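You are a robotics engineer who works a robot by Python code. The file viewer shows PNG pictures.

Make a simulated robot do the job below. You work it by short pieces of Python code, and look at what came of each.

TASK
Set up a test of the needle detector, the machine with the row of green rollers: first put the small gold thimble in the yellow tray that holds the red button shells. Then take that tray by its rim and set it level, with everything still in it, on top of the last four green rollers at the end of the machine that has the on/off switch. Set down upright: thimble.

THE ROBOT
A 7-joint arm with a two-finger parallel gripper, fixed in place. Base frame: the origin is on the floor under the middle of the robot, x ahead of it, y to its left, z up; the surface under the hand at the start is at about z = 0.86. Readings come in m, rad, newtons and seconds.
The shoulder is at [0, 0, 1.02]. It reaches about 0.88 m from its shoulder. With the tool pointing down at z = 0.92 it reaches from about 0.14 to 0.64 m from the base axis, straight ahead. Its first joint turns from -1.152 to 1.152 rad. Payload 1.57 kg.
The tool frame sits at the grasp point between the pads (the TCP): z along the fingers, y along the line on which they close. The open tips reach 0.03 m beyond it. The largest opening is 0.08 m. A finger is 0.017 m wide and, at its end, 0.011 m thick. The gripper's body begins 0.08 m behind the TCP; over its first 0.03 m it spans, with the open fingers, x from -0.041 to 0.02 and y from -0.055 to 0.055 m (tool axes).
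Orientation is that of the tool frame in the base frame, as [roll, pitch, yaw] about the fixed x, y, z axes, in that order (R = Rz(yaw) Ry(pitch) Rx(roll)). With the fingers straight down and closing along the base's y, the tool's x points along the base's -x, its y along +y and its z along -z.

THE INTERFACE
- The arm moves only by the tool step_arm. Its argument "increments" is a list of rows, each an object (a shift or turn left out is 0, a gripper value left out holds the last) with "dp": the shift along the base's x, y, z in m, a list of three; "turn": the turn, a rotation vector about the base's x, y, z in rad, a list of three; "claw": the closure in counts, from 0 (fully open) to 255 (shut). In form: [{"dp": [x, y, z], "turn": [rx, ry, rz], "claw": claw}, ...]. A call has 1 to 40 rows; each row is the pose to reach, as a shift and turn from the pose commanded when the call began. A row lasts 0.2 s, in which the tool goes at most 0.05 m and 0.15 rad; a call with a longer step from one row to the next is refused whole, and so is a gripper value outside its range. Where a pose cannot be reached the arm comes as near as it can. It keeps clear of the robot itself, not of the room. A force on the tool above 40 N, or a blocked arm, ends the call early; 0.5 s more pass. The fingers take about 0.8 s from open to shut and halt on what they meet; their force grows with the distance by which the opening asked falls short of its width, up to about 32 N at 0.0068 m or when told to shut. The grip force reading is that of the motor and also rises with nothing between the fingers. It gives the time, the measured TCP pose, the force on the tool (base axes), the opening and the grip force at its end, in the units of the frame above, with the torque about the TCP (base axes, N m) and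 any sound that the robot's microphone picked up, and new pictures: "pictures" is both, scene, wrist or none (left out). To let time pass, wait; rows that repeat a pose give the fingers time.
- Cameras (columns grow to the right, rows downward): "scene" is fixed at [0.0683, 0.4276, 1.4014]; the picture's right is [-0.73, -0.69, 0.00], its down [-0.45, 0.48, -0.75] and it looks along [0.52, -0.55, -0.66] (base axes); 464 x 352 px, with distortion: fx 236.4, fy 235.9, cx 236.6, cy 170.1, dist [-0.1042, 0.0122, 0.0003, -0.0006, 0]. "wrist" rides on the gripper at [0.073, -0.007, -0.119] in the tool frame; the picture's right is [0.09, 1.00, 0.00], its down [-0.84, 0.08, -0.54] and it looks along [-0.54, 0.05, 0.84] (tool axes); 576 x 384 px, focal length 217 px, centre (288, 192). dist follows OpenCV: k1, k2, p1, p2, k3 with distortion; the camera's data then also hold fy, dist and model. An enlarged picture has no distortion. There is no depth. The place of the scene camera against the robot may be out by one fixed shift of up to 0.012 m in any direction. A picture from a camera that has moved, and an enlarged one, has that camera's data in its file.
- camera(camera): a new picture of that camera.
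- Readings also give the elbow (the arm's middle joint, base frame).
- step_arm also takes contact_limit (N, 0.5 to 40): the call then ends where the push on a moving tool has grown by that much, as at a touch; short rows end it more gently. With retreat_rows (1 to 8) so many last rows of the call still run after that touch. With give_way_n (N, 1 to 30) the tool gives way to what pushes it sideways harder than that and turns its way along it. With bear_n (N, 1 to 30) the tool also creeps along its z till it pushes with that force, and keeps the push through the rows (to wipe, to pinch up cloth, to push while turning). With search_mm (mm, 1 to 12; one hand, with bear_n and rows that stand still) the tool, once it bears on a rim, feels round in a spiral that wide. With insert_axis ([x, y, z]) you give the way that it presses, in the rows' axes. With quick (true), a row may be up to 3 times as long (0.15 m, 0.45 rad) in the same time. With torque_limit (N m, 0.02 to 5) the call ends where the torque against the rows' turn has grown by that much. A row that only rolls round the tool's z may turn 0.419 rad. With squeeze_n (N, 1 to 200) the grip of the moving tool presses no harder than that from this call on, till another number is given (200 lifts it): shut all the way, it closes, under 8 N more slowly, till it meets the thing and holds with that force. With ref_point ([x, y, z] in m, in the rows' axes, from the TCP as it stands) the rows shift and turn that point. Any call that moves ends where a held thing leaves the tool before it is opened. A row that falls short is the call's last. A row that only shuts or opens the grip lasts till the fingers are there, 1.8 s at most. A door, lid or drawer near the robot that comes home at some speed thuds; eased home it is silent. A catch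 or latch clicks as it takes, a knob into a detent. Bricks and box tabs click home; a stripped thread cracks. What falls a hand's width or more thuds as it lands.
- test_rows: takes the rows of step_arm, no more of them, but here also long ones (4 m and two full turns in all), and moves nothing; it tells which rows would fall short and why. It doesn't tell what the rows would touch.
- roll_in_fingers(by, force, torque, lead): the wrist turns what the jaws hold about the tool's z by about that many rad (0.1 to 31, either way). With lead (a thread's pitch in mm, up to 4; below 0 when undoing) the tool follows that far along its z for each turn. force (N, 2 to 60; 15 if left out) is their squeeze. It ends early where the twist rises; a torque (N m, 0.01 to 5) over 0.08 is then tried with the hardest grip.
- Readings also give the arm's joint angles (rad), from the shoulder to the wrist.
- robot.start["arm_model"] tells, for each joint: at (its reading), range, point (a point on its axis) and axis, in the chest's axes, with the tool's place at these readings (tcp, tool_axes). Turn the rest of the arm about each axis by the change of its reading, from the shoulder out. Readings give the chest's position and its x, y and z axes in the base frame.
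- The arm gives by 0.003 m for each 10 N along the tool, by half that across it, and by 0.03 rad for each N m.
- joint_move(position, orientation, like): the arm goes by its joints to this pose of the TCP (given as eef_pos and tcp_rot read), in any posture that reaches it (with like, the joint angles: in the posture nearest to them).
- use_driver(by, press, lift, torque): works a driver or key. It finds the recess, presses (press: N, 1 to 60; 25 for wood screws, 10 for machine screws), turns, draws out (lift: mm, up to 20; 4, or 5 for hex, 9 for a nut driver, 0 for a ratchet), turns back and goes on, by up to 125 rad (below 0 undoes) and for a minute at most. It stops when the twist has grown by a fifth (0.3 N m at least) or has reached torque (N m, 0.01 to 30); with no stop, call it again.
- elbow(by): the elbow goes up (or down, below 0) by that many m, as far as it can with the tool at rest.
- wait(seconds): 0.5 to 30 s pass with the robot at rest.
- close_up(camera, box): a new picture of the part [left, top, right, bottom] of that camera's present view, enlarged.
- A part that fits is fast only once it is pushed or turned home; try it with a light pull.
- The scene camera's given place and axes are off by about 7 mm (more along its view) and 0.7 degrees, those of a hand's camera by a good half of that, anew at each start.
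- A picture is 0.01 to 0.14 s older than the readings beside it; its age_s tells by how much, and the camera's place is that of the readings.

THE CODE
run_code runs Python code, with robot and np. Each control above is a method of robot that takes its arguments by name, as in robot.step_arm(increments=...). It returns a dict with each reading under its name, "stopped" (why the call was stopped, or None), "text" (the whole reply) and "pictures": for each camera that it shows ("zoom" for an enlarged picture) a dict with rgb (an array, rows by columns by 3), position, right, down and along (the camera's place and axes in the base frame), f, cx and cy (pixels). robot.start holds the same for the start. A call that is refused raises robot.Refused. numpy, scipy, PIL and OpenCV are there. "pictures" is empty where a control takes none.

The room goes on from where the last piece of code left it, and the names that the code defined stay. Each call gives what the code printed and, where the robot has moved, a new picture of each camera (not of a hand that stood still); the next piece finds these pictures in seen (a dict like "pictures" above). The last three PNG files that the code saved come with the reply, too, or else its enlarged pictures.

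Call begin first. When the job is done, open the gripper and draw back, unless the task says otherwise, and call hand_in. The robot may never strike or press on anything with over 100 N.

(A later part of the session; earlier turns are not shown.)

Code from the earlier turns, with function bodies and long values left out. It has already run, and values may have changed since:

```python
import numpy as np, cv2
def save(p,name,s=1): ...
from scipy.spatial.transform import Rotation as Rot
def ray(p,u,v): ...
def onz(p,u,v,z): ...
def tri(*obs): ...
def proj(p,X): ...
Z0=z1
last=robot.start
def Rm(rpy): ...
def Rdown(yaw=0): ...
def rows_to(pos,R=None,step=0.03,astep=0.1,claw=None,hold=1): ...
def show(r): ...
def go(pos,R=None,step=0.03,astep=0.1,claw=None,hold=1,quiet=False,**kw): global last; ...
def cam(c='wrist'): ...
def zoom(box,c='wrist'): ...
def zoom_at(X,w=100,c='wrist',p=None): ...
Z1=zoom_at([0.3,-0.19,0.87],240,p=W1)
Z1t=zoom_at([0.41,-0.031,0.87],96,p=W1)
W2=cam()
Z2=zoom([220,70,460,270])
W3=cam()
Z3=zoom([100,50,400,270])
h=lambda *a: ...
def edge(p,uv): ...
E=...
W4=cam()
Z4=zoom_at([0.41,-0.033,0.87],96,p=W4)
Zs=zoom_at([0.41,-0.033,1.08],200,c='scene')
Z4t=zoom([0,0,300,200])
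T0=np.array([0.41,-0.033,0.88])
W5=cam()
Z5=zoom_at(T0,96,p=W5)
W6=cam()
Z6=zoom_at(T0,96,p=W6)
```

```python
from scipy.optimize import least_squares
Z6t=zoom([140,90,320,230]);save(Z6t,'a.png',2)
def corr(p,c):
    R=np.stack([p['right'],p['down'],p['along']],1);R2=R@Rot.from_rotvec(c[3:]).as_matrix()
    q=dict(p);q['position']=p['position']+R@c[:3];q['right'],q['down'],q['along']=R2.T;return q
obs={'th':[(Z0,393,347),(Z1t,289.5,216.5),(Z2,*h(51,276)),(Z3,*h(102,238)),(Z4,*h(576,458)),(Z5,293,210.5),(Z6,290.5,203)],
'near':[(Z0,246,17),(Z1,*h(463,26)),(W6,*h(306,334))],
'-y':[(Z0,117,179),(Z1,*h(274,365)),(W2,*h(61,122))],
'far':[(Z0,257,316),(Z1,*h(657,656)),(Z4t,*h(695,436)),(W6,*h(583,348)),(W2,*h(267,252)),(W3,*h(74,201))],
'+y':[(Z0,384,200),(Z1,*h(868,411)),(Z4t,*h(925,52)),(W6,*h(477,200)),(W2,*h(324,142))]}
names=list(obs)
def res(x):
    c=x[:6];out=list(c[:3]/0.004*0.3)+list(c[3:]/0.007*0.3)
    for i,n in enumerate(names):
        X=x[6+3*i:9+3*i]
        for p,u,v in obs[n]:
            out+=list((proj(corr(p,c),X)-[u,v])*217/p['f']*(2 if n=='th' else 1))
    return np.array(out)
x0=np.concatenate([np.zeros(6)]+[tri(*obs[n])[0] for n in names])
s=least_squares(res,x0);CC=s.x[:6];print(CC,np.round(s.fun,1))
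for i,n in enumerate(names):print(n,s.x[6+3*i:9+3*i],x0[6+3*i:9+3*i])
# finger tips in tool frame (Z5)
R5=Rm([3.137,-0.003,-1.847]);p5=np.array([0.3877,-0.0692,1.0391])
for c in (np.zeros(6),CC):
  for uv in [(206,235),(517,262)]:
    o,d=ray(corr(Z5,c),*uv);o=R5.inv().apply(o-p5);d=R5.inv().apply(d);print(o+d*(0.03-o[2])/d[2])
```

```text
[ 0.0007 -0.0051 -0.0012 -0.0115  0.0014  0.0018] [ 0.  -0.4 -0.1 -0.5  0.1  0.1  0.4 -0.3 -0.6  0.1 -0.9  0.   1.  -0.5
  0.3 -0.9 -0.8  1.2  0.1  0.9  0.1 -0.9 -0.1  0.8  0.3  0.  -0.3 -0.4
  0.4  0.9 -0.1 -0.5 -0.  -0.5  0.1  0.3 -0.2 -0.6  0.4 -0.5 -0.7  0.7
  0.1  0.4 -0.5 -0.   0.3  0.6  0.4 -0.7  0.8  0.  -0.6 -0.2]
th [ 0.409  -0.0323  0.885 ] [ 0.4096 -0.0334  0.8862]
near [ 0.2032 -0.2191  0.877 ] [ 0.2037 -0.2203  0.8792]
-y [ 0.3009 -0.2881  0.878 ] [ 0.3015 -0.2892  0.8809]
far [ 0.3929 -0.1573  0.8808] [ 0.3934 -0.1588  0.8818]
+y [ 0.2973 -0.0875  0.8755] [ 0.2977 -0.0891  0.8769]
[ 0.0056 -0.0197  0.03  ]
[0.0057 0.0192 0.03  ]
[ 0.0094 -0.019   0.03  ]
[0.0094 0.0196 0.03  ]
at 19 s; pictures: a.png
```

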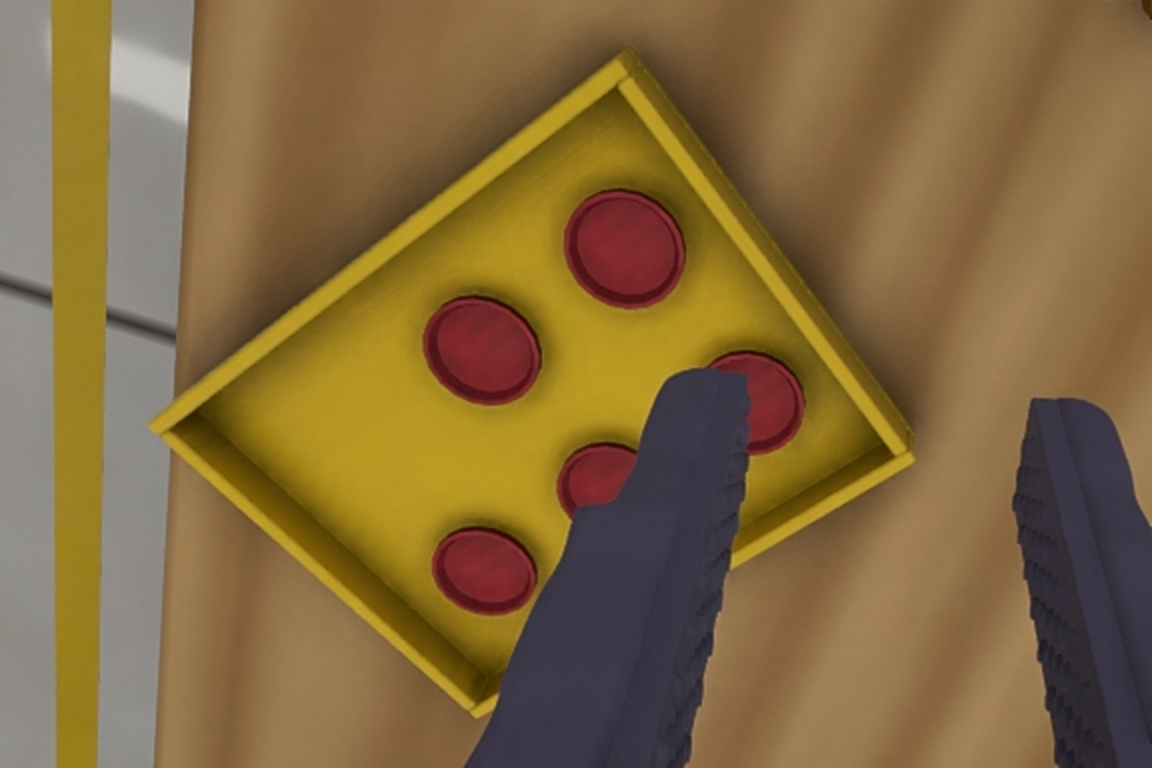

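```python
K=lambda p:corr(p,CC)
cs={'near':[(Z0,246,17),(Z1,*h(463,26)),(Z6t,*h(149,427))],'-y':[(Z0,117,179),(Z1,*h(274,365)),(Z6t,*h(476,717))],
'far':[(Z0,257,316),(Z1,*h(657,656)),(Z4t,*h(695,436)),(Z6t,*h(914,460))],'+y':[(Z0,384,200),(Z1,*h(868,411)),(Z4t,*h(922,48)),(Z6t,*h(617,57))]}
C=[]
for n,o in cs.items():
    x=tri(*[(K(p),u,v) for p,u,v in o]);print(n,x);C.append(x[0])
C=np.array(C);TC=C.mean(0);eL=(C[3]-C[0]+C[2]-C[1])[:2];eL/=np.linalg.norm(eL);eS=np.array([eL[1],-eL[0]])
print('centre',TC,'long',eL,np.degrees(np.arctan2(eL[1],eL[0])),'short',eS,[( (c-TC)[:2]@eL,(c-TC)[:2]@eS) for c in C])
for a,b,c in [((182,171),(422,347),(484,570)),((278,160),(626,326),(482,350)),((316,207),(736,424),(624,248)),((225,216),(542,443),None),((264,257),(650,531),None)]:
    o=[(K(Z0),*a),(K(Z1),*h(*b))]+([(K(Z6t),*h(*c))] if c else [])
    x=tri(*o)[0];print(x,(x-TC)[:2]@eL,(x-TC)[:2]@eS)
print('shell dia',np.linalg.norm(onz(K(Z6t),*h(423,345),0.868)-onz(K(Z6t),*h(541,355),0.868)))
print('wall',np.linalg.norm(onz(K(Z4t),*h(785,245),0.88)-onz(K(Z4t),*h(802,254),0.88)))
print('thimble dia',np.linalg.norm(onz(K(Z4),*h(485,385),0.862)-onz(K(Z4),*h(665,385),0.862)))
go([0.43,-0.085,1.0],Rdown(0),claw=255)
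go([0.43,-0.085,0.91],Rdown(0))
```

```text
near (array([ 0.2032, -0.2191,  0.8791]), array([0.0013, 0.001 , 0.0006]))
-y (array([ 0.2998, -0.2876,  0.8816]), array([0.0011, 0.0011, 0.0005]))
far (array([ 0.3929, -0.1574,  0.8814]), array([0.0007, 0.0007, 0.0005, 0.0005]))
+y (array([ 0.2965, -0.0882,  0.8778]), array([0.0006, 0.0006, 0.0009, 0.0009]))
centre [ 0.2981 -0.1881  0.88  ] long [0.581  0.8139] 54.47981159003285 short [ 0.8139 -0.581 ] [(np.float64(-0.08037356037765077), np.float64(-0.059215770144057225)), (np.float64(-0.07998839348881293), np.float64(0.05921577014405725)), (np.float64(0.08002204191794247), np.float64(0.059362981390713845)), (np.float64(0.08033991194852125), np.float64(-0.059362981390713825))]
[ 0.2914 -0.2405  0.8717] -0.04655124332689899 0.024969550654490833
[ 0.2785 -0.1722  0.8704] 0.001541591836515244 -0.0251732338898901
[ 0.3067 -0.1331  0.8699] 0.04968928641840753 -0.024974132368685176
[ 0.3194 -0.2012  0.8709] 0.0016438593928839158 0.024950667192631403
[ 0.347  -0.1623  0.8716] 0.04942916930535929 0.02482722144510602
shell dia 0.030332327486280425
wall 0.004575569312507639
thimble dia 0.01921143818413588
{'stopped': None, 'eef_pos': [0.4306, -0.0846, 0.9996], 'tcp_rot': [-3.139, -0.007, -3.134], 'force': [-0.3, 0.8, -0.1], 'ft_torque': [0.03, -0.01, -0.02], 'grip_width': 0.0, 'grip_force': 24.2, 'joint angles': [0.192, 0.239, 0.356, 1.48, -0.005, 1.072, -0.194]}
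{'stopped': None, 'eef_pos': [0.4279, -0.0866, 0.9075], 'tcp_rot': [3.139, -0.004, 3.136], 'force': [-0.3, 0.5, 0.1], 'ft_torque': [0.0, 0.01, 0.03], 'grip_width': 0.0, 'grip_force': 24.3, 'joint angles': [0.201, 0.309, 0.476, 1.538, 0.003, 0.822, -0.197]}
at 24 s; pictures: scene, wrist
```

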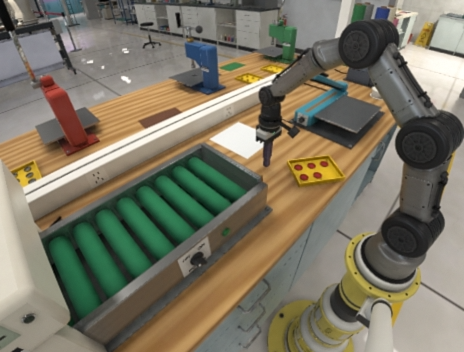

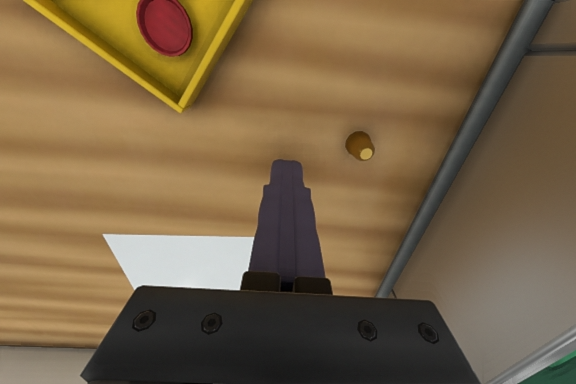

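```python
def rel(dp,n=None,step=0.01,turn=(0,0,0),claw=None,hold=0,quiet=False,**kw):
    global last
    dp=np.array(dp,float);turn=np.array(turn,float)
    n=n or int(max(1,np.ceil(np.linalg.norm(dp)/step)))
    rows=[{'dp':(dp*i/n).tolist(),'turn':(turn*i/n).tolist(),**({'claw':claw} if claw is not None else {})} for i in list(range(1,n+1))+[n]*hold]
    last=robot.step_arm(increments=rows,**kw)
    if not quiet: show(last)
    return last
Z7=zoom_at([0.409,-0.0323,0.873],96);save(Z7,'a.png',2)
rel([0,0,-0.026],n=26,contact_limit=2.5)
print(last['text'])
```

```text
{'stopped': "stopped in row 22: the force on the tool changed by as much as was asked; the commanded pose now lies on the row's line, as far along as the tool got", 'eef_pos': [0.4291, -0.0846, 0.8897], 'tcp_rot': [3.139, -0.003, 3.135], 'force': [0.0, 0.6, -0.1], 'ft_torque': [0.0, 0.03, 0.01], 'grip_width': 0.0, 'grip_force': 24.7, 'joint angles': [0.197, 0.328, 0.499, 1.541, 0.003, 0.777, -0.194]}
t: 28.8
eef_pos: [0.4291, -0.0846, 0.8897]
tcp_rot: [3.139, -0.003, 3.135]
force: [0.0, 0.6, -0.1]
ft_torque: [0.0, 0.03, 0.01]
grip_width: 0.0
grip_force: 24.7
joint angles: [0.197, 0.328, 0.499, 1.541, 0.003, 0.777, -0.194]
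elbow: [0.2125, -0.0408, 1.2986]
joints allow a turn about the tool's z of: [3.142, -2.793]
chest position: [0.0, -0.0004, 1.0207]
chest axes: [[1.0, 0.0, 0.0], [0.0, 1.0, 0.0], [0.0, 0.0, 1.0]]
stopped in row 22: the force on the tool changed by as much as was asked; the commanded pose now lies on the row's line, as far along as the tool got
at 29 s; pictures: scene, wrist, a.png
```

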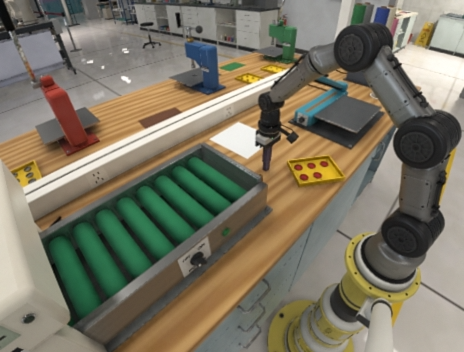

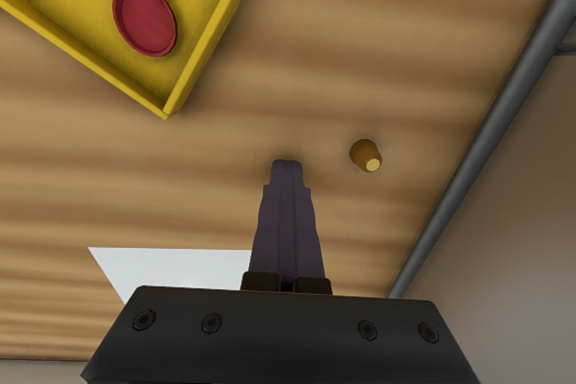

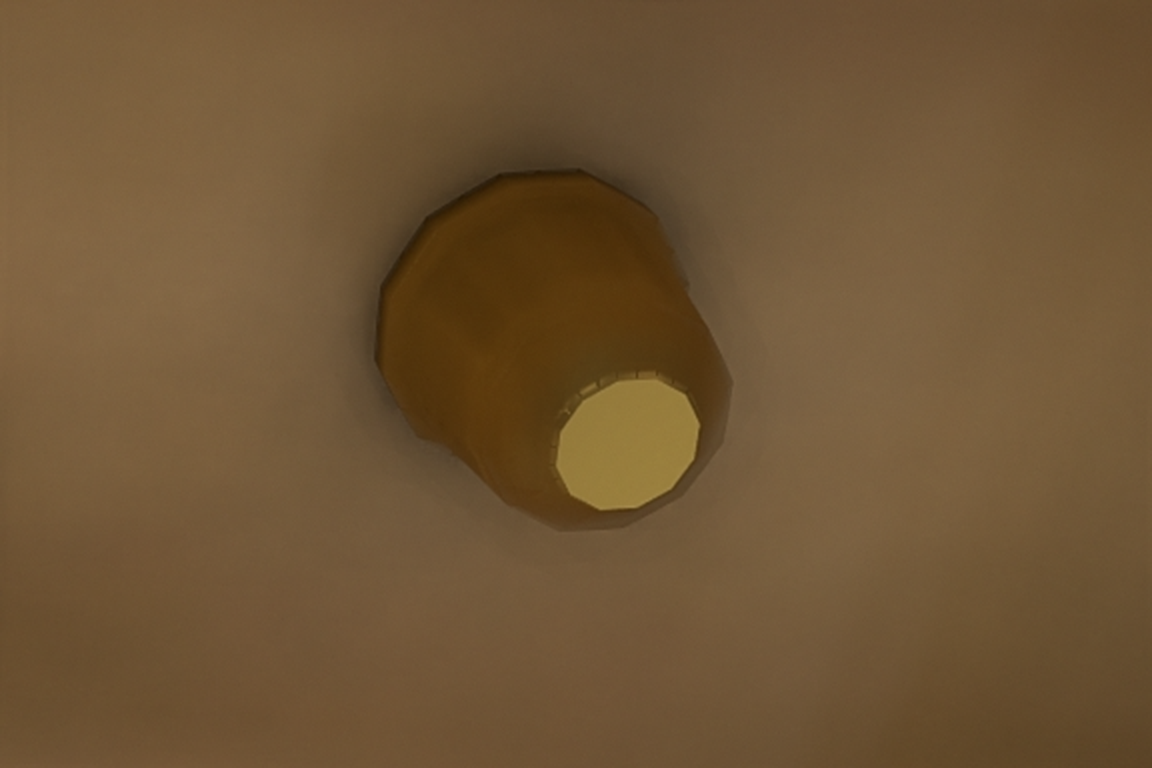

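```python
cmdp=np.array(last['eef_pos']);cmdR=Rm(last['tcp_rot'])
def mv(pos=None,R=None,step=0.02,astep=0.08,claw=None,hold=1,smooth=False,n=None,quiet=False,**kw):
    global last,cmdp,cmdR
    dp=np.zeros(3) if pos is None else np.array(pos,float)-cmdp
    rv=(R*cmdR.inv()).as_rotvec() if R is not None else np.zeros(3)
    n=n or int(max(1,np.ceil(np.linalg.norm(dp)/step),np.ceil(np.linalg.norm(rv)/astep)))
    ss=[i/n for i in range(1,n+1)]
    if smooth: ss=[0.5-0.5*np.cos(np.pi*s) for s in ss]
    rows=[{'dp':(dp*s).tolist(),'turn':(rv*s).tolist(),**({'claw':claw} if claw is not None else {})} for s in ss+[1]*hold]
    last=robot.step_arm(increments=rows,**kw)
    if last['stopped']:
        e=np.array(last['eef_pos'])-cmdp
        s=np.clip(e@dp/(dp@dp),0,1) if dp@dp>0 else 1
    else: s=1
    cmdp=cmdp+dp*s;cmdR=Rot.from_rotvec(rv*s)*cmdR
    if not quiet: show(last)
    return last
print(tri((K(Z7),*h(628,444)),(K(Z4),*h(576,458)),(K(Z5),293,210.5),(K(Z6),290.5,203)), onz(K(Z7),*h(628,444),0.884))
mv(cmdp+[0,0,0.045],quiet=True)
mv([0.409,-0.0323,0.935],Rdown(0),claw=140,hold=3)
Z8=zoom([228,110,348,190]);save(Z8,'a.png',2)
```

```text
(array([ 0.4087, -0.0319,  0.8816]), array([0.003 , 0.002 , 0.0003, 0.001 ])) [ 0.4045 -0.0332  0.884 ]
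{'stopped': None, 'eef_pos': [0.4094, -0.0339, 0.9361], 'tcp_rot': [-3.138, 0.005, -3.14], 'force': [0.4, 0.1, -1.0], 'ft_torque': [0.0, 0.0, 0.02], 'grip_width': 0.0361, 'grip_force': 0.2, 'joint angles': [0.082, 0.192, 0.478, 1.627, -0.007, 0.841, -0.079]}
at 31 s; pictures: scene, wrist, a.png
```

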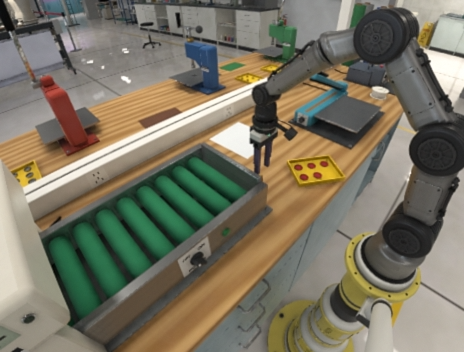

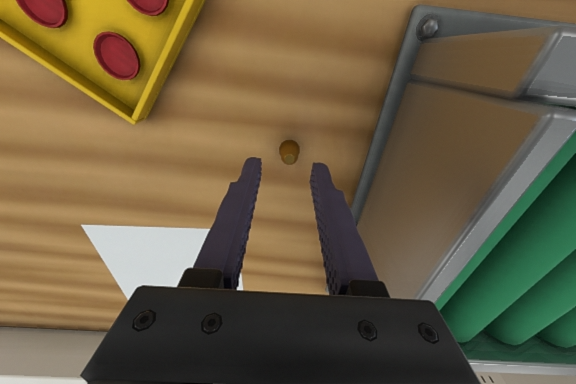

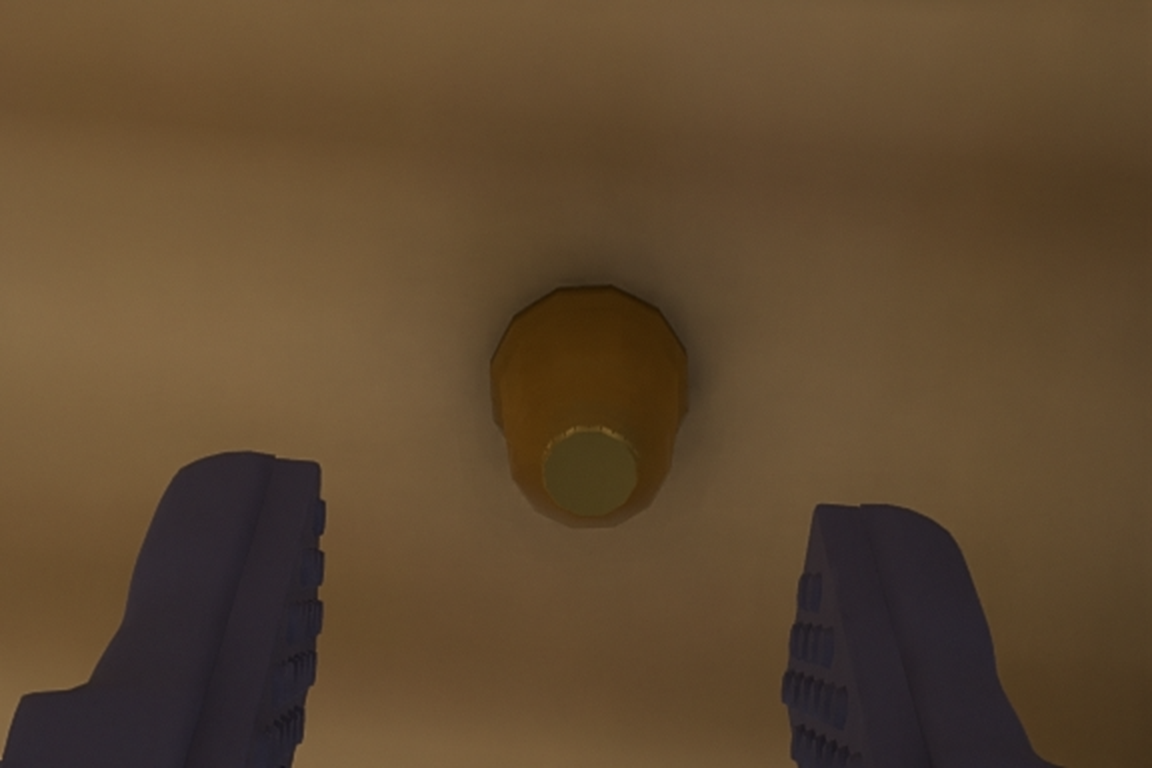

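```python
print(onz(K(Z8),*h(590,472),0.884),onz(K(Z8),*h(589,385),0.861),onz(K(Z4),*h(576,458),0.884),onz(K(Z4),*h(575,392),0.861))
print(onz(K(Z7),*h(533,318),0.861))
mv([0.4075,-0.0318,0.8935],step=0.005,hold=2,contact_limit=3)
Z9=zoom([228,120,348,200]);save(Z9,'a.png',2)
```

```text
[ 0.4057 -0.0342  0.884 ] [ 0.4072 -0.0341  0.861 ] [ 0.4099 -0.0323  0.884 ] [ 0.4108 -0.0322  0.861 ]
[ 0.4053 -0.0321  0.861 ]
{'stopped': None, 'eef_pos': [0.4087, -0.0331, 0.8931], 'tcp_rot': [-3.138, 0.005, -3.14], 'force': [0.9, 0.4, -0.6], 'ft_torque': [0.01, 0.02, 0.01], 'grip_width': 0.0361, 'grip_force': 0.0, 'joint angles': [0.079, 0.239, 0.536, 1.637, -0.007, 0.726, -0.075]}
at 33 s; pictures: scene, wrist, a.png
```

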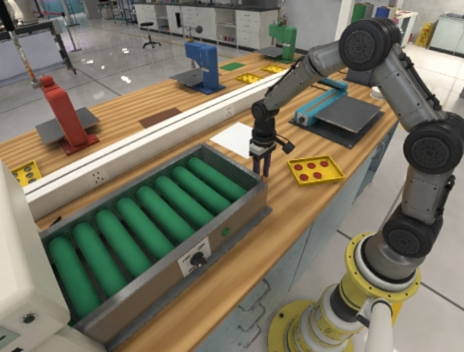

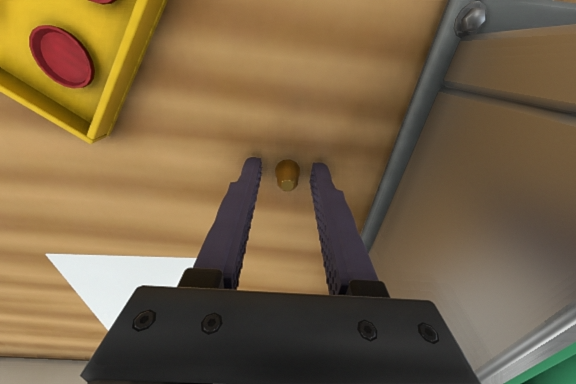

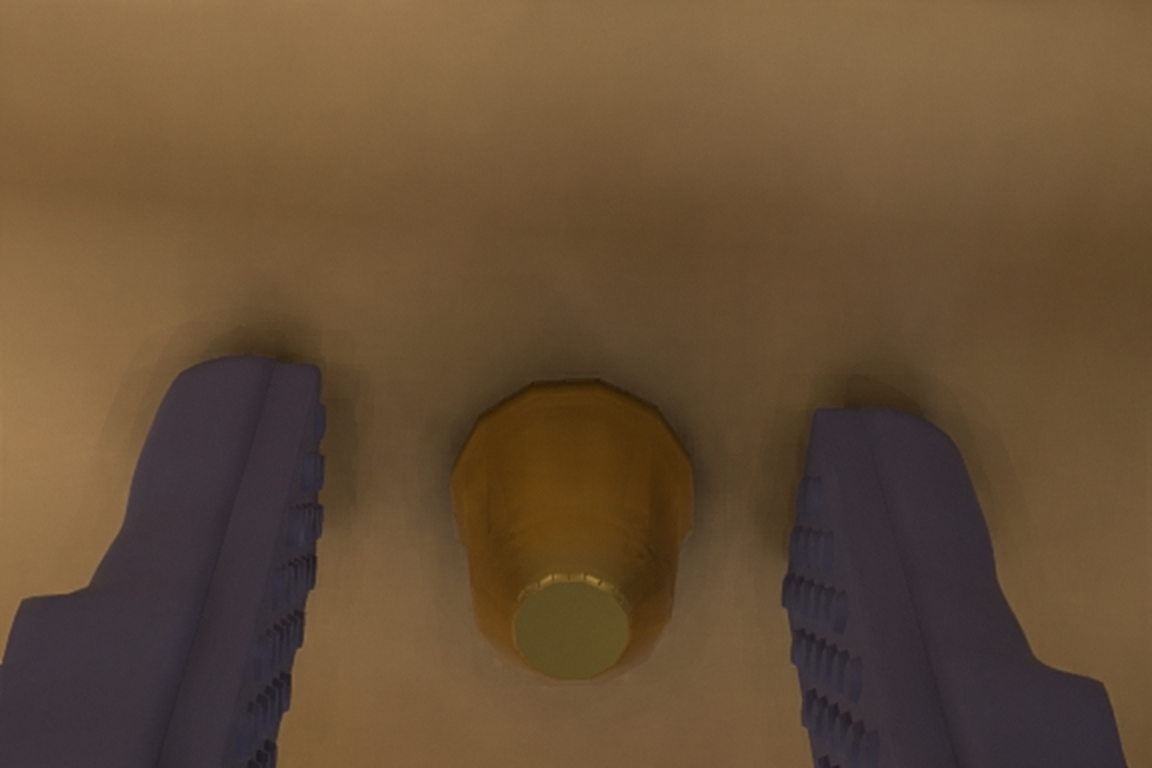

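```python
def intool(X): return Rm(last['tcp_rot']).inv().apply(np.array(X)-np.array(last['eef_pos']))
for p in (K(Z9),Z9):
    print(intool(onz(p,*h(573,492),0.861)),intool(onz(p,*h(571,630),0.884)),intool(onz(p,*h(571,630),0.882)))
print(tri((K(Z9),*h(571,630)),(K(Z8),*h(590,472)),(K(Z7),*h(628,444))))
```

```text
[ 0.0017 -0.0006  0.0321] [ 0.0028 -0.0009  0.0091] [ 0.0015 -0.0007  0.0111]
[-0.002  -0.0012  0.0321] [-0.0013 -0.0013  0.0091] [-0.0025 -0.0012  0.0111]
(array([ 0.4037, -0.0344,  0.8873]), array([0.0002, 0.0004, 0.0006]))
at 33 s; pictures: none, as the robot has not moved
```

```python
mv(cmdp+[-0.0015,-0.0005,0],hold=2)
mv(claw=255,hold=8,squeeze_n=7)
Za=zoom([228,120,348,200]);save(Za,'a.png',1.5)
zpick=last['eef_pos'][2]
mv(cmdp+[0,0,0.03],n=8,smooth=True,hold=2)
Zb=zoom([228,120,348,200]);save(Zb,'b.png',1.5)
```

```text
{'stopped': None, 'eef_pos': [0.4058, -0.0333, 0.8939], 'tcp_rot': [-3.138, 0.005, -3.14], 'force': [0.7, 0.4, 0.6], 'ft_torque': [-0.04, 0.0, 0.02], 'grip_width': 0.0361, 'grip_force': 0.0, 'joint angles': [0.08, 0.234, 0.538, 1.644, -0.007, 0.723, -0.077]}
{'stopped': None, 'eef_pos': [0.4058, -0.0333, 0.8939], 'tcp_rot': [-3.138, 0.005, -3.14], 'force': [0.2, -0.2, 0.0], 'ft_torque': [0.01, -0.03, -0.01], 'grip_width': 0.0175, 'grip_force': 7.2, 'joint angles': [0.08, 0.234, 0.538, 1.644, -0.007, 0.723, -0.077]}
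{'stopped': None, 'eef_pos': [0.4056, -0.033, 0.923], 'tcp_rot': [-3.138, 0.005, -3.14], 'force': [1.2, 0.2, 0.0], 'ft_torque': [-0.03, 0.01, -0.02], 'grip_width': 0.0175, 'grip_force': 7.0, 'joint angles': [0.079, 0.197, 0.499, 1.639, -0.007, 0.803, -0.075]}
at 40 s; pictures: scene, wrist, a.png, b.png
```

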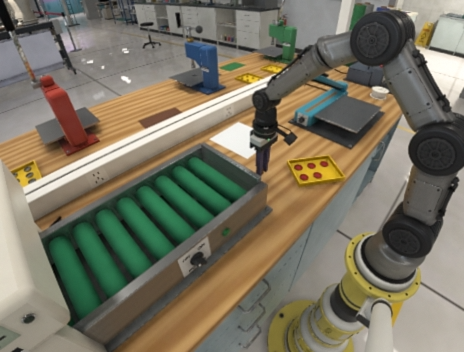

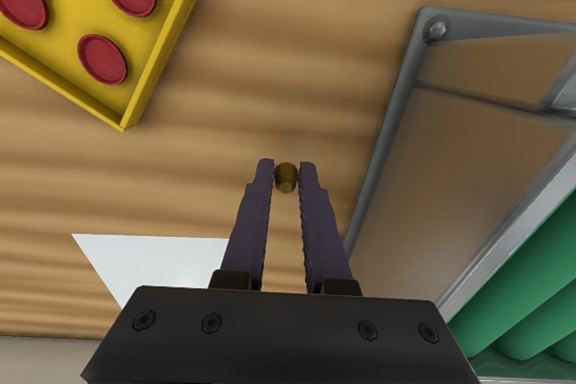

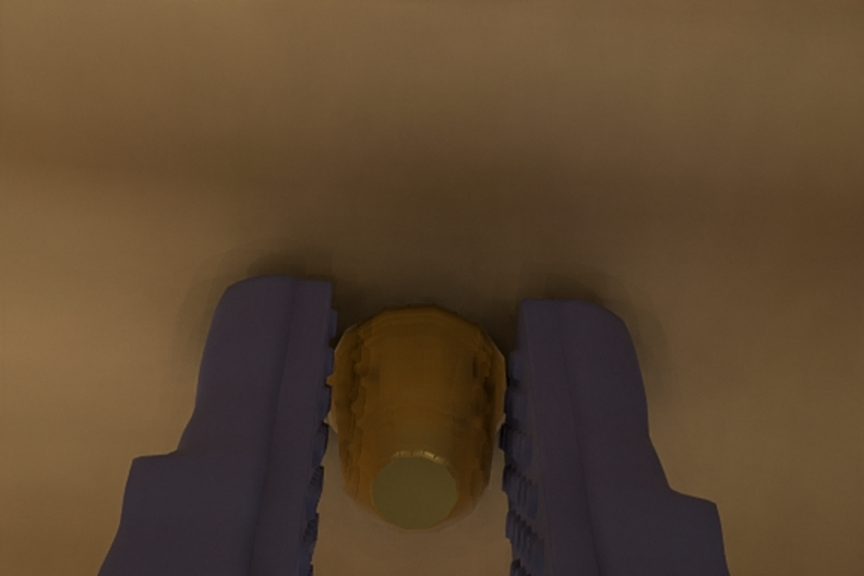

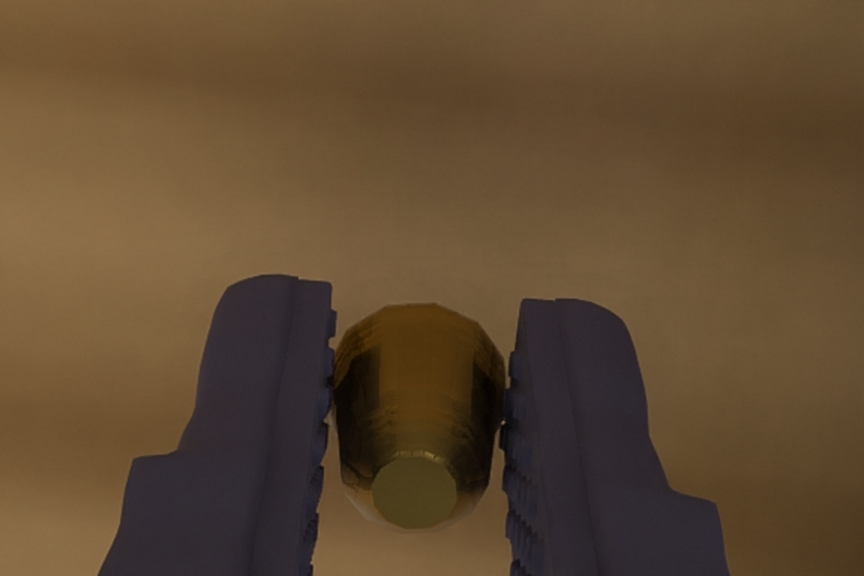

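```python
slot=TC[:2]-0.044*eL-0.021*eS;print(slot)
print(robot.test_rows(increments=[{'dp':(np.array([*slot,z])-cmdp).tolist()} for z in (0.96,0.93,0.895)])['text'])
mv([cmdp[0],cmdp[1],0.96],n=6,smooth=True,quiet=True)
mv([*slot,0.96],n=18,smooth=True,quiet=True)
mv([*slot,0.925],n=6,smooth=True,hold=2)
Zc=zoom([168,70,408,230]);save(Zc,'a.png',2)
```

```text
[ 0.2555 -0.2117]
every row is in reach
{'stopped': None, 'eef_pos': [0.2538, -0.212, 0.9257], 'tcp_rot': [-3.138, 0.006, -3.14], 'force': [0.9, 0.5, -0.3], 'ft_torque': [0.03, -0.01, -0.01], 'grip_width': 0.0, 'grip_force': 25.8, 'joint angles': [0.695, -0.019, 0.569, 1.878, -0.002, 0.707, -0.695]}
at 47 s; pictures: scene, wrist, a.png
```

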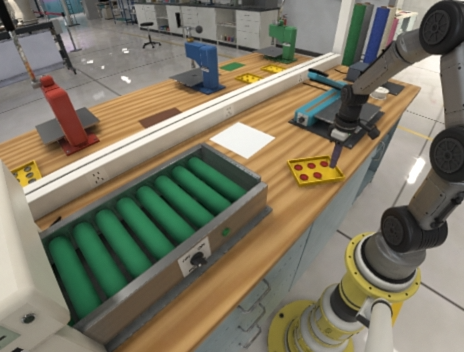

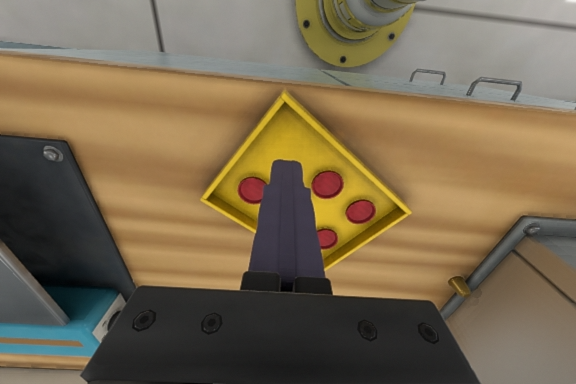

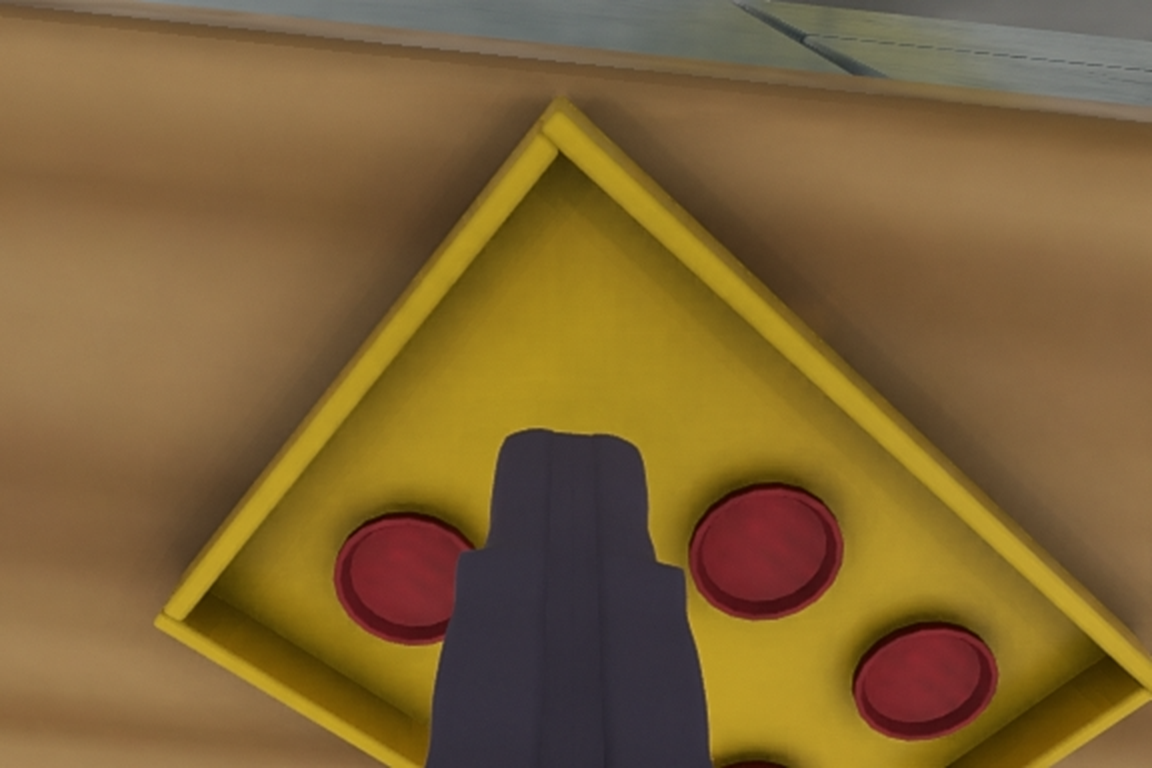

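```python
print(last['text'])
Zd=zoom([411,255,507,319]);save(Zd,'a.png',1.5)
mv([*slot,1.0],n=5,smooth=True)
mv([0.40,-0.04,1.0],n=10,smooth=True,claw=140)
We=cam();save(We,'b.png',2)
```

```text
t: 46.7
eef_pos: [0.2538, -0.212, 0.9257]
tcp_rot: [-3.138, 0.006, -3.14]
force: [0.9, 0.5, -0.3]
mean force: [-0.09, 0.34, 0.23]
ft_torque: [0.03, -0.01, -0.01]
grip_width: 0.0
grip_force: 25.8
joint angles: [0.695, -0.019, 0.569, 1.878, -0.002, 0.707, -0.695]
elbow: [0.09, -0.074, 1.3482]
joints allow a turn about the tool's z of: [3.665, -2.269]
chest position: [0.0, -0.0004, 1.0207]
chest axes: [[1.0, 0.0, 0.0], [0.0, 1.0, 0.0], [0.0, 0.0, 1.0]]
{'stopped': None, 'eef_pos': [0.2548, -0.2135, 1.0011], 'tcp_rot': [-3.138, 0.006, -3.14], 'force': [0.6, 0.1, -0.8], 'ft_torque': [0.03, -0.03, 0.01], 'grip_width': 0.0, 'grip_force': 24.7, 'joint angles': [0.695, -0.082, 0.447, 1.826, -0.002, 0.944, -0.696]}
{'stopped': None, 'eef_pos': [0.3983, -0.0416, 1.0], 'tcp_rot': [-3.136, 0.004, -3.139], 'force': [0.2, 0.7, -0.1], 'ft_torque': [0.02, 0.01, -0.02], 'grip_width': 0.0361, 'grip_force': 0.1, 'joint angles': [0.098, 0.119, 0.401, 1.607, -0.007, 1.009, -0.096]}
at 51 s; pictures: scene, wrist, a.png, b.png
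```

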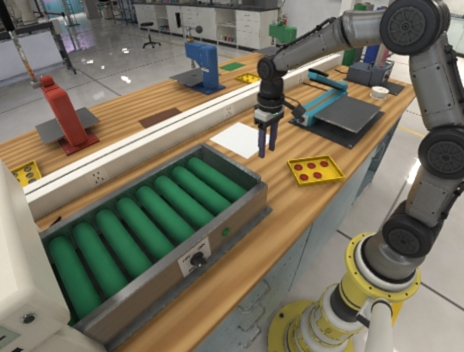

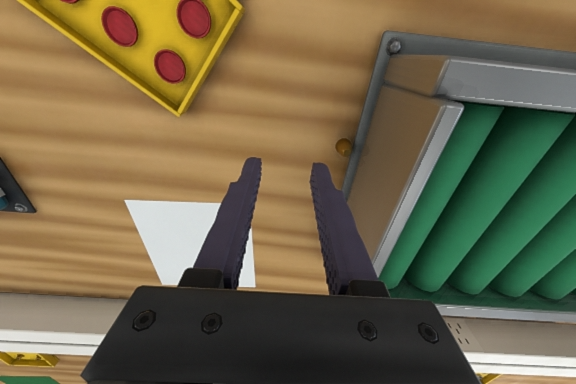

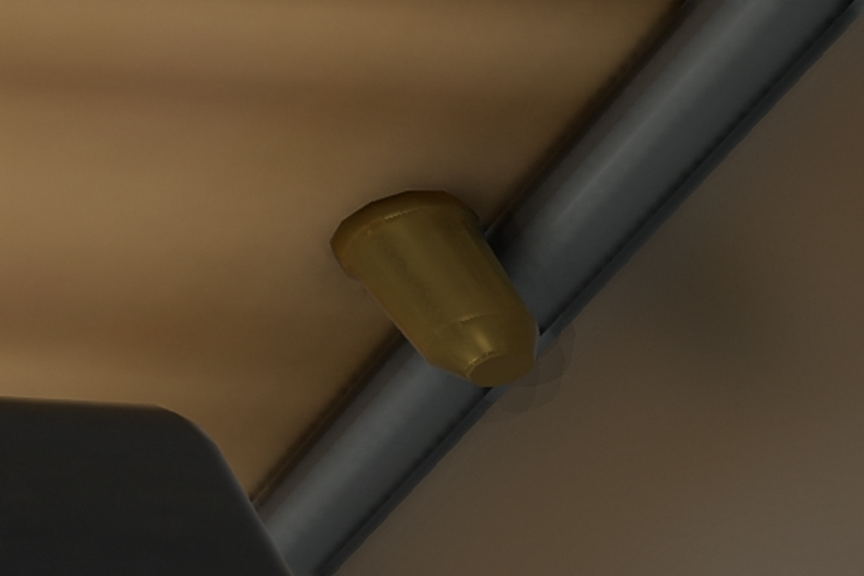

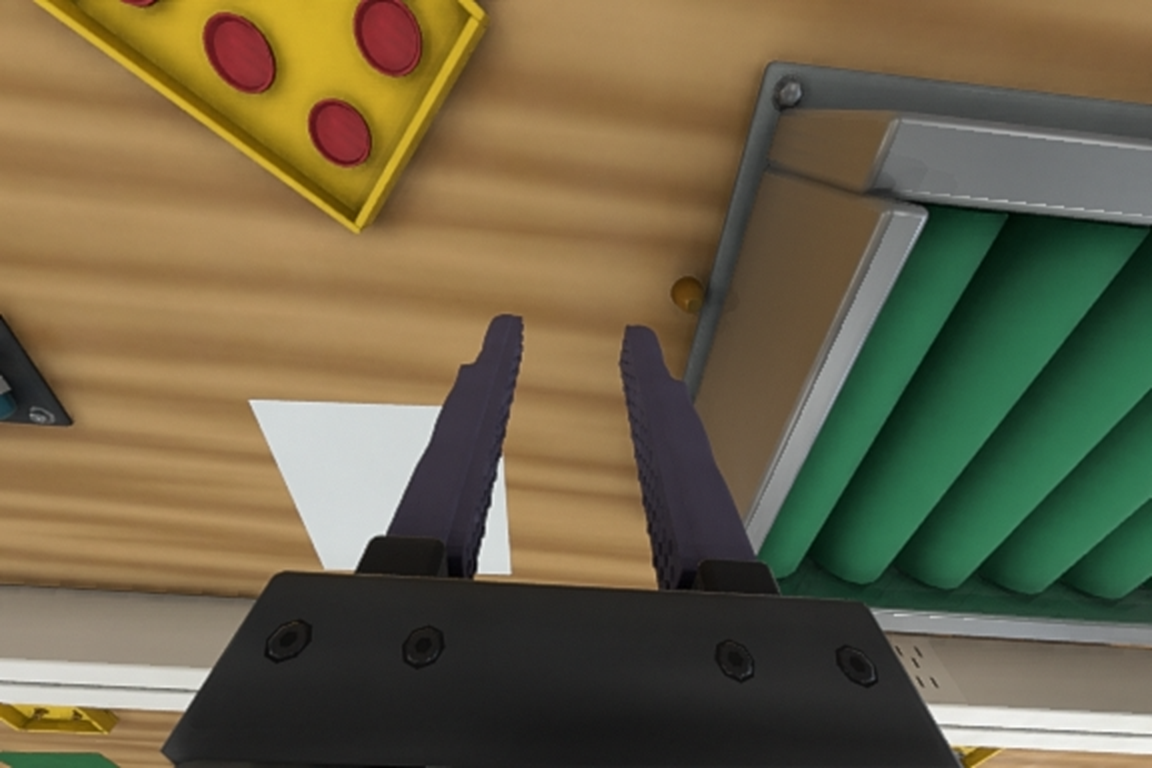

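```python
Ze=zoom([296,115,392,179]);save(Ze,'a.png',1.5)
mv([0.41,-0.04,1.0],Rdown(np.pi/2),astep=0.12)
Wf=cam();Zf=zoom_at([0.415,0.025,0.87],96,p=Wf);save(Zf,'b.png',1.5);save(Wf,'c.png',2)
```

```text
{'stopped': None, 'eef_pos': [0.4091, -0.041, 0.9993], 'tcp_rot': [-3.14, 0.003, -1.569], 'force': [-0.7, -0.3, 0.4], 'ft_torque': [0.0, 0.0, -0.01], 'grip_width': 0.0361, 'grip_force': 0.0, 'joint angles': [0.101, 0.147, 0.394, 1.571, 0.003, 1.026, -1.676]}
at 54 s; pictures: scene, wrist, a.png, b.png, c.png
```

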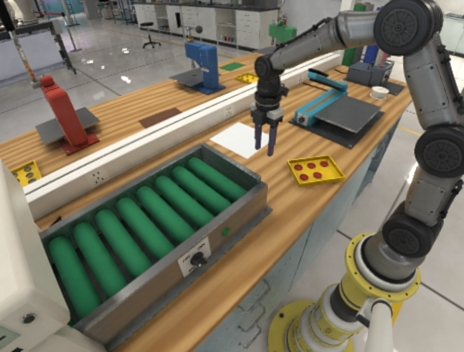

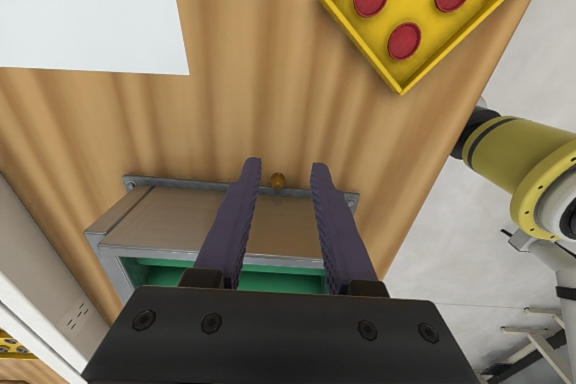

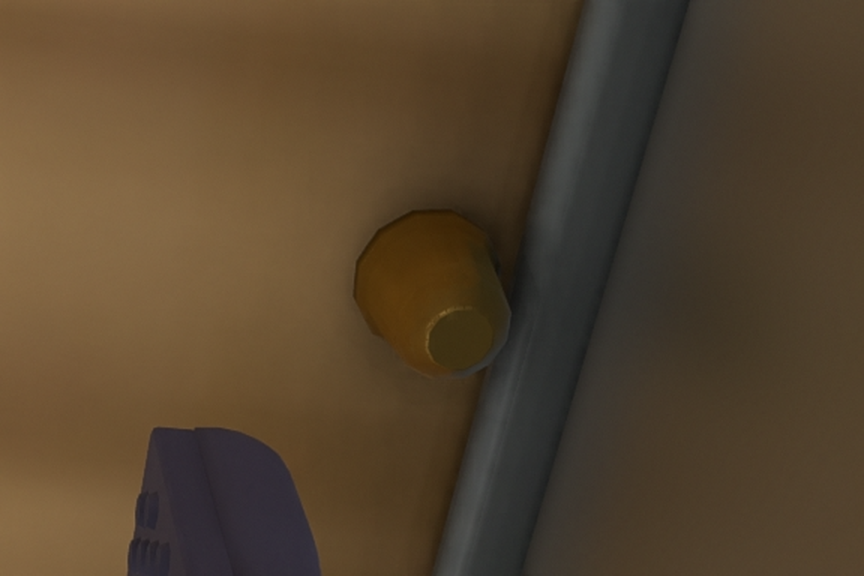

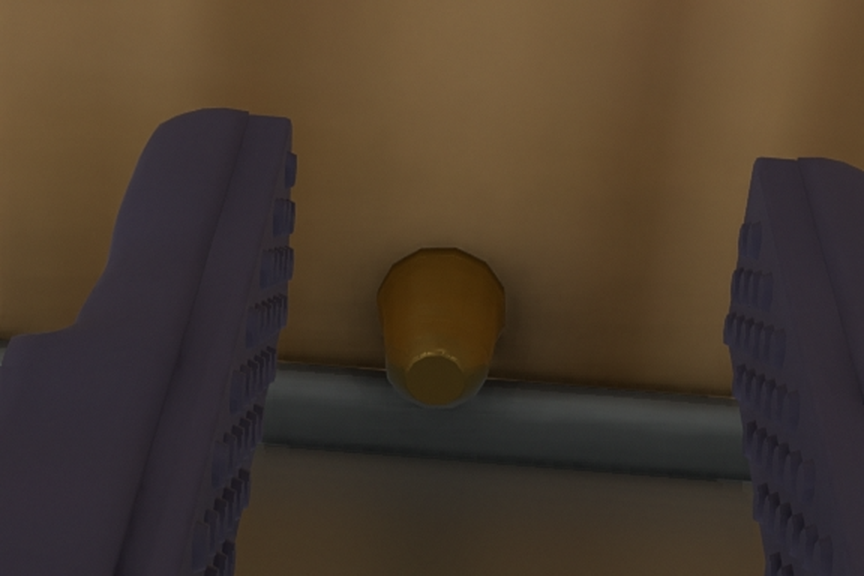

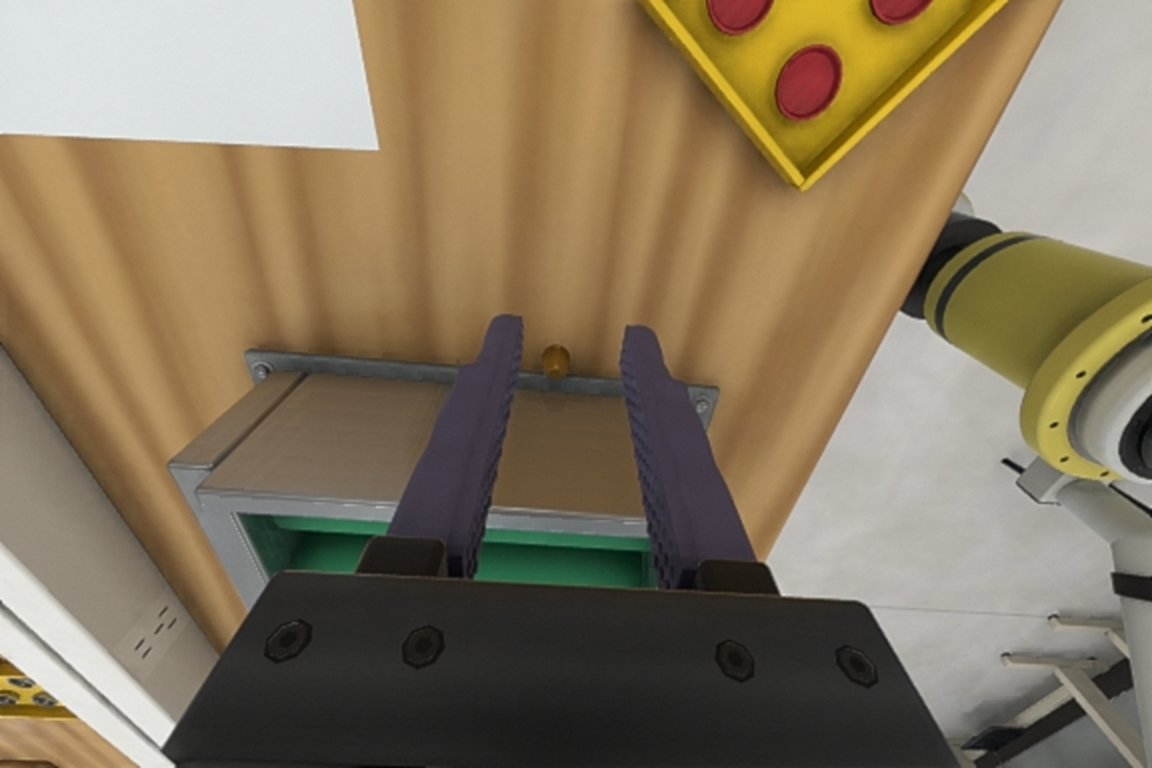

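```python
t=lambda *a:tuple(x/1.5 for x in a)
print(tri((K(Ze),*t(460,338)),(K(Zf),*t(434,378)),(K(Zd),*t(493,369))))
print(tri((K(Ze),*t(460,338)),(K(Zf),*t(434,378))))
print('base',onz(K(Ze),*t(427,282),0.861),onz(K(Zf),*t(442,305),0.861))
print('plate',onz(K(Ze),*t(520,265),0.86),onz(K(Zf),*t(560,385),0.86))
print('wall foot',onz(K(Zf),*t(560,470),0.872),onz(K(Ze),*t(610,270),0.872))
print('wall top',[onz(K(Wf),*h(560,513),z) for z in (0.97,0.975,0.98)],[onz(K(We),*h(830,330),z) for z in (0.97,0.975,0.98)])
print('wall corner',tri((K(We),*h(893,203)),(K(Z2),*h(179,208)),(K(Z3),*h(108,137))))
for tilt in (0.15,0.2,0.25):
    R=Rot.from_euler('x',tilt)*Rdown(np.pi/2)
    tip=np.array([0.413,0.025,0.8625]);tcp=tip-R.apply([0,0,0.03])
    print(tilt,tcp,[tcp+R.apply(q) for q in ([-0.041,0,-0.08],[-0.041,0,-0.11],[-0.0085,0,0.03],[0.0085,0,0.03])])
    print(robot.test_rows(increments=[{'dp':(tcp-cmdp).tolist(),'turn':(R*cmdR.inv()).as_rotvec().tolist()}])['text'])
```

```text
(array([0.4127, 0.0284, 0.8851]), array([0.001 , 0.0013, 0.0013]))
(array([0.4137, 0.0294, 0.8816]), array([0.0006, 0.0006]))
base [0.4138 0.0291 0.861 ] [0.4137 0.0299 0.861 ]
plate [0.4106 0.0415 0.86  ] [0.3944 0.0431 0.86  ]
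wall foot [0.3937 0.0508 0.872 ] [0.4058 0.0492 0.872 ]
wall top [array([0.4056, 0.0566, 0.97  ]), array([0.4059, 0.0506, 0.975 ]), array([0.4062, 0.0446, 0.98  ])] [array([0.3826, 0.0527, 0.97  ]), array([0.3804, 0.0493, 0.975 ]), array([0.3782, 0.0458, 0.98  ])]
wall corner (array([0.3402, 0.0506, 0.9763]), array([0.0033, 0.0017, 0.0017]))
0.15 [0.413  0.0205 0.8922] [array([0.413 , 0.0491, 0.9774]), array([0.413 , 0.0446, 1.0071]), array([0.413 , 0.0334, 0.8638]), array([0.413 , 0.0166, 0.8612])]
every row is in reach
0.2 [0.413  0.019  0.8919] [array([0.413 , 0.0433, 0.9785]), array([0.413 , 0.0374, 1.0079]), array([0.413 , 0.0333, 0.8642]), array([0.413 , 0.0167, 0.8608])]
every row is in reach
0.25 [0.413  0.0176 0.8916] [array([0.413 , 0.0375, 0.9792]), array([0.413 , 0.0301, 1.0083]), array([0.413 , 0.0332, 0.8646]), array([0.413 , 0.0168, 0.8604])]
every row is in reach
at 54 s; pictures: scene, wrist
```

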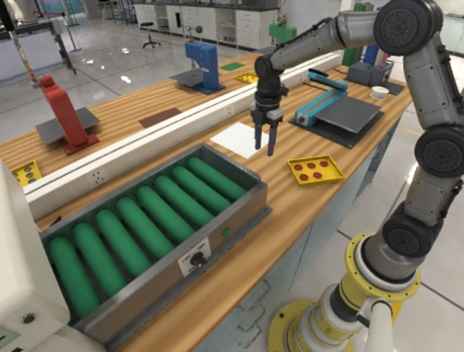

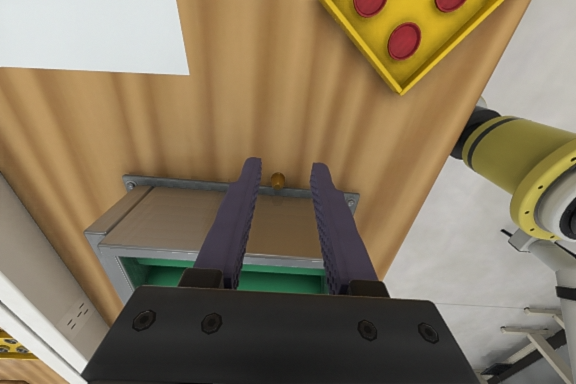

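```python
Rt=Rot.from_euler('x',0.26)*Rdown(np.pi/2)
def tcp_for(tip,R): return np.array(tip)-R.apply([0,0,0.03])
mv(tcp_for([0.4137,0.0,0.93],Rt),Rt,step=0.015)
mv(tcp_for([0.4137,0.027,0.895],Rt),step=0.005,contact_limit=3)
Zg=zoom([228,110,348,190]);save(Zg,'a.png',1.5)
Zs=zoom_at([0.41,0.02,0.98],100,c='scene');save(Zs,'b.png',2)
```

```text
{'stopped': None, 'eef_pos': [0.4125, -0.0091, 0.9579], 'tcp_rot': [-3.138, 0.262, -1.57], 'force': [-0.6, -0.2, 0.2], 'ft_torque': [-0.01, -0.02, -0.01], 'grip_width': 0.0361, 'grip_force': 0.0, 'joint angles': [0.161, 0.197, 0.459, 1.588, 0.318, 0.963, -1.923]}
{'stopped': None, 'eef_pos': [0.4122, 0.0188, 0.9251], 'tcp_rot': [-3.138, 0.262, -1.57], 'force': [-0.2, -0.1, -0.2], 'ft_torque': [0.04, -0.04, -0.01], 'grip_width': 0.0361, 'grip_force': 0.0, 'joint angles': [0.093, 0.222, 0.508, 1.609, 0.347, 0.855, -1.901]}
at 57 s; pictures: scene, wrist, a.png, b.png
```

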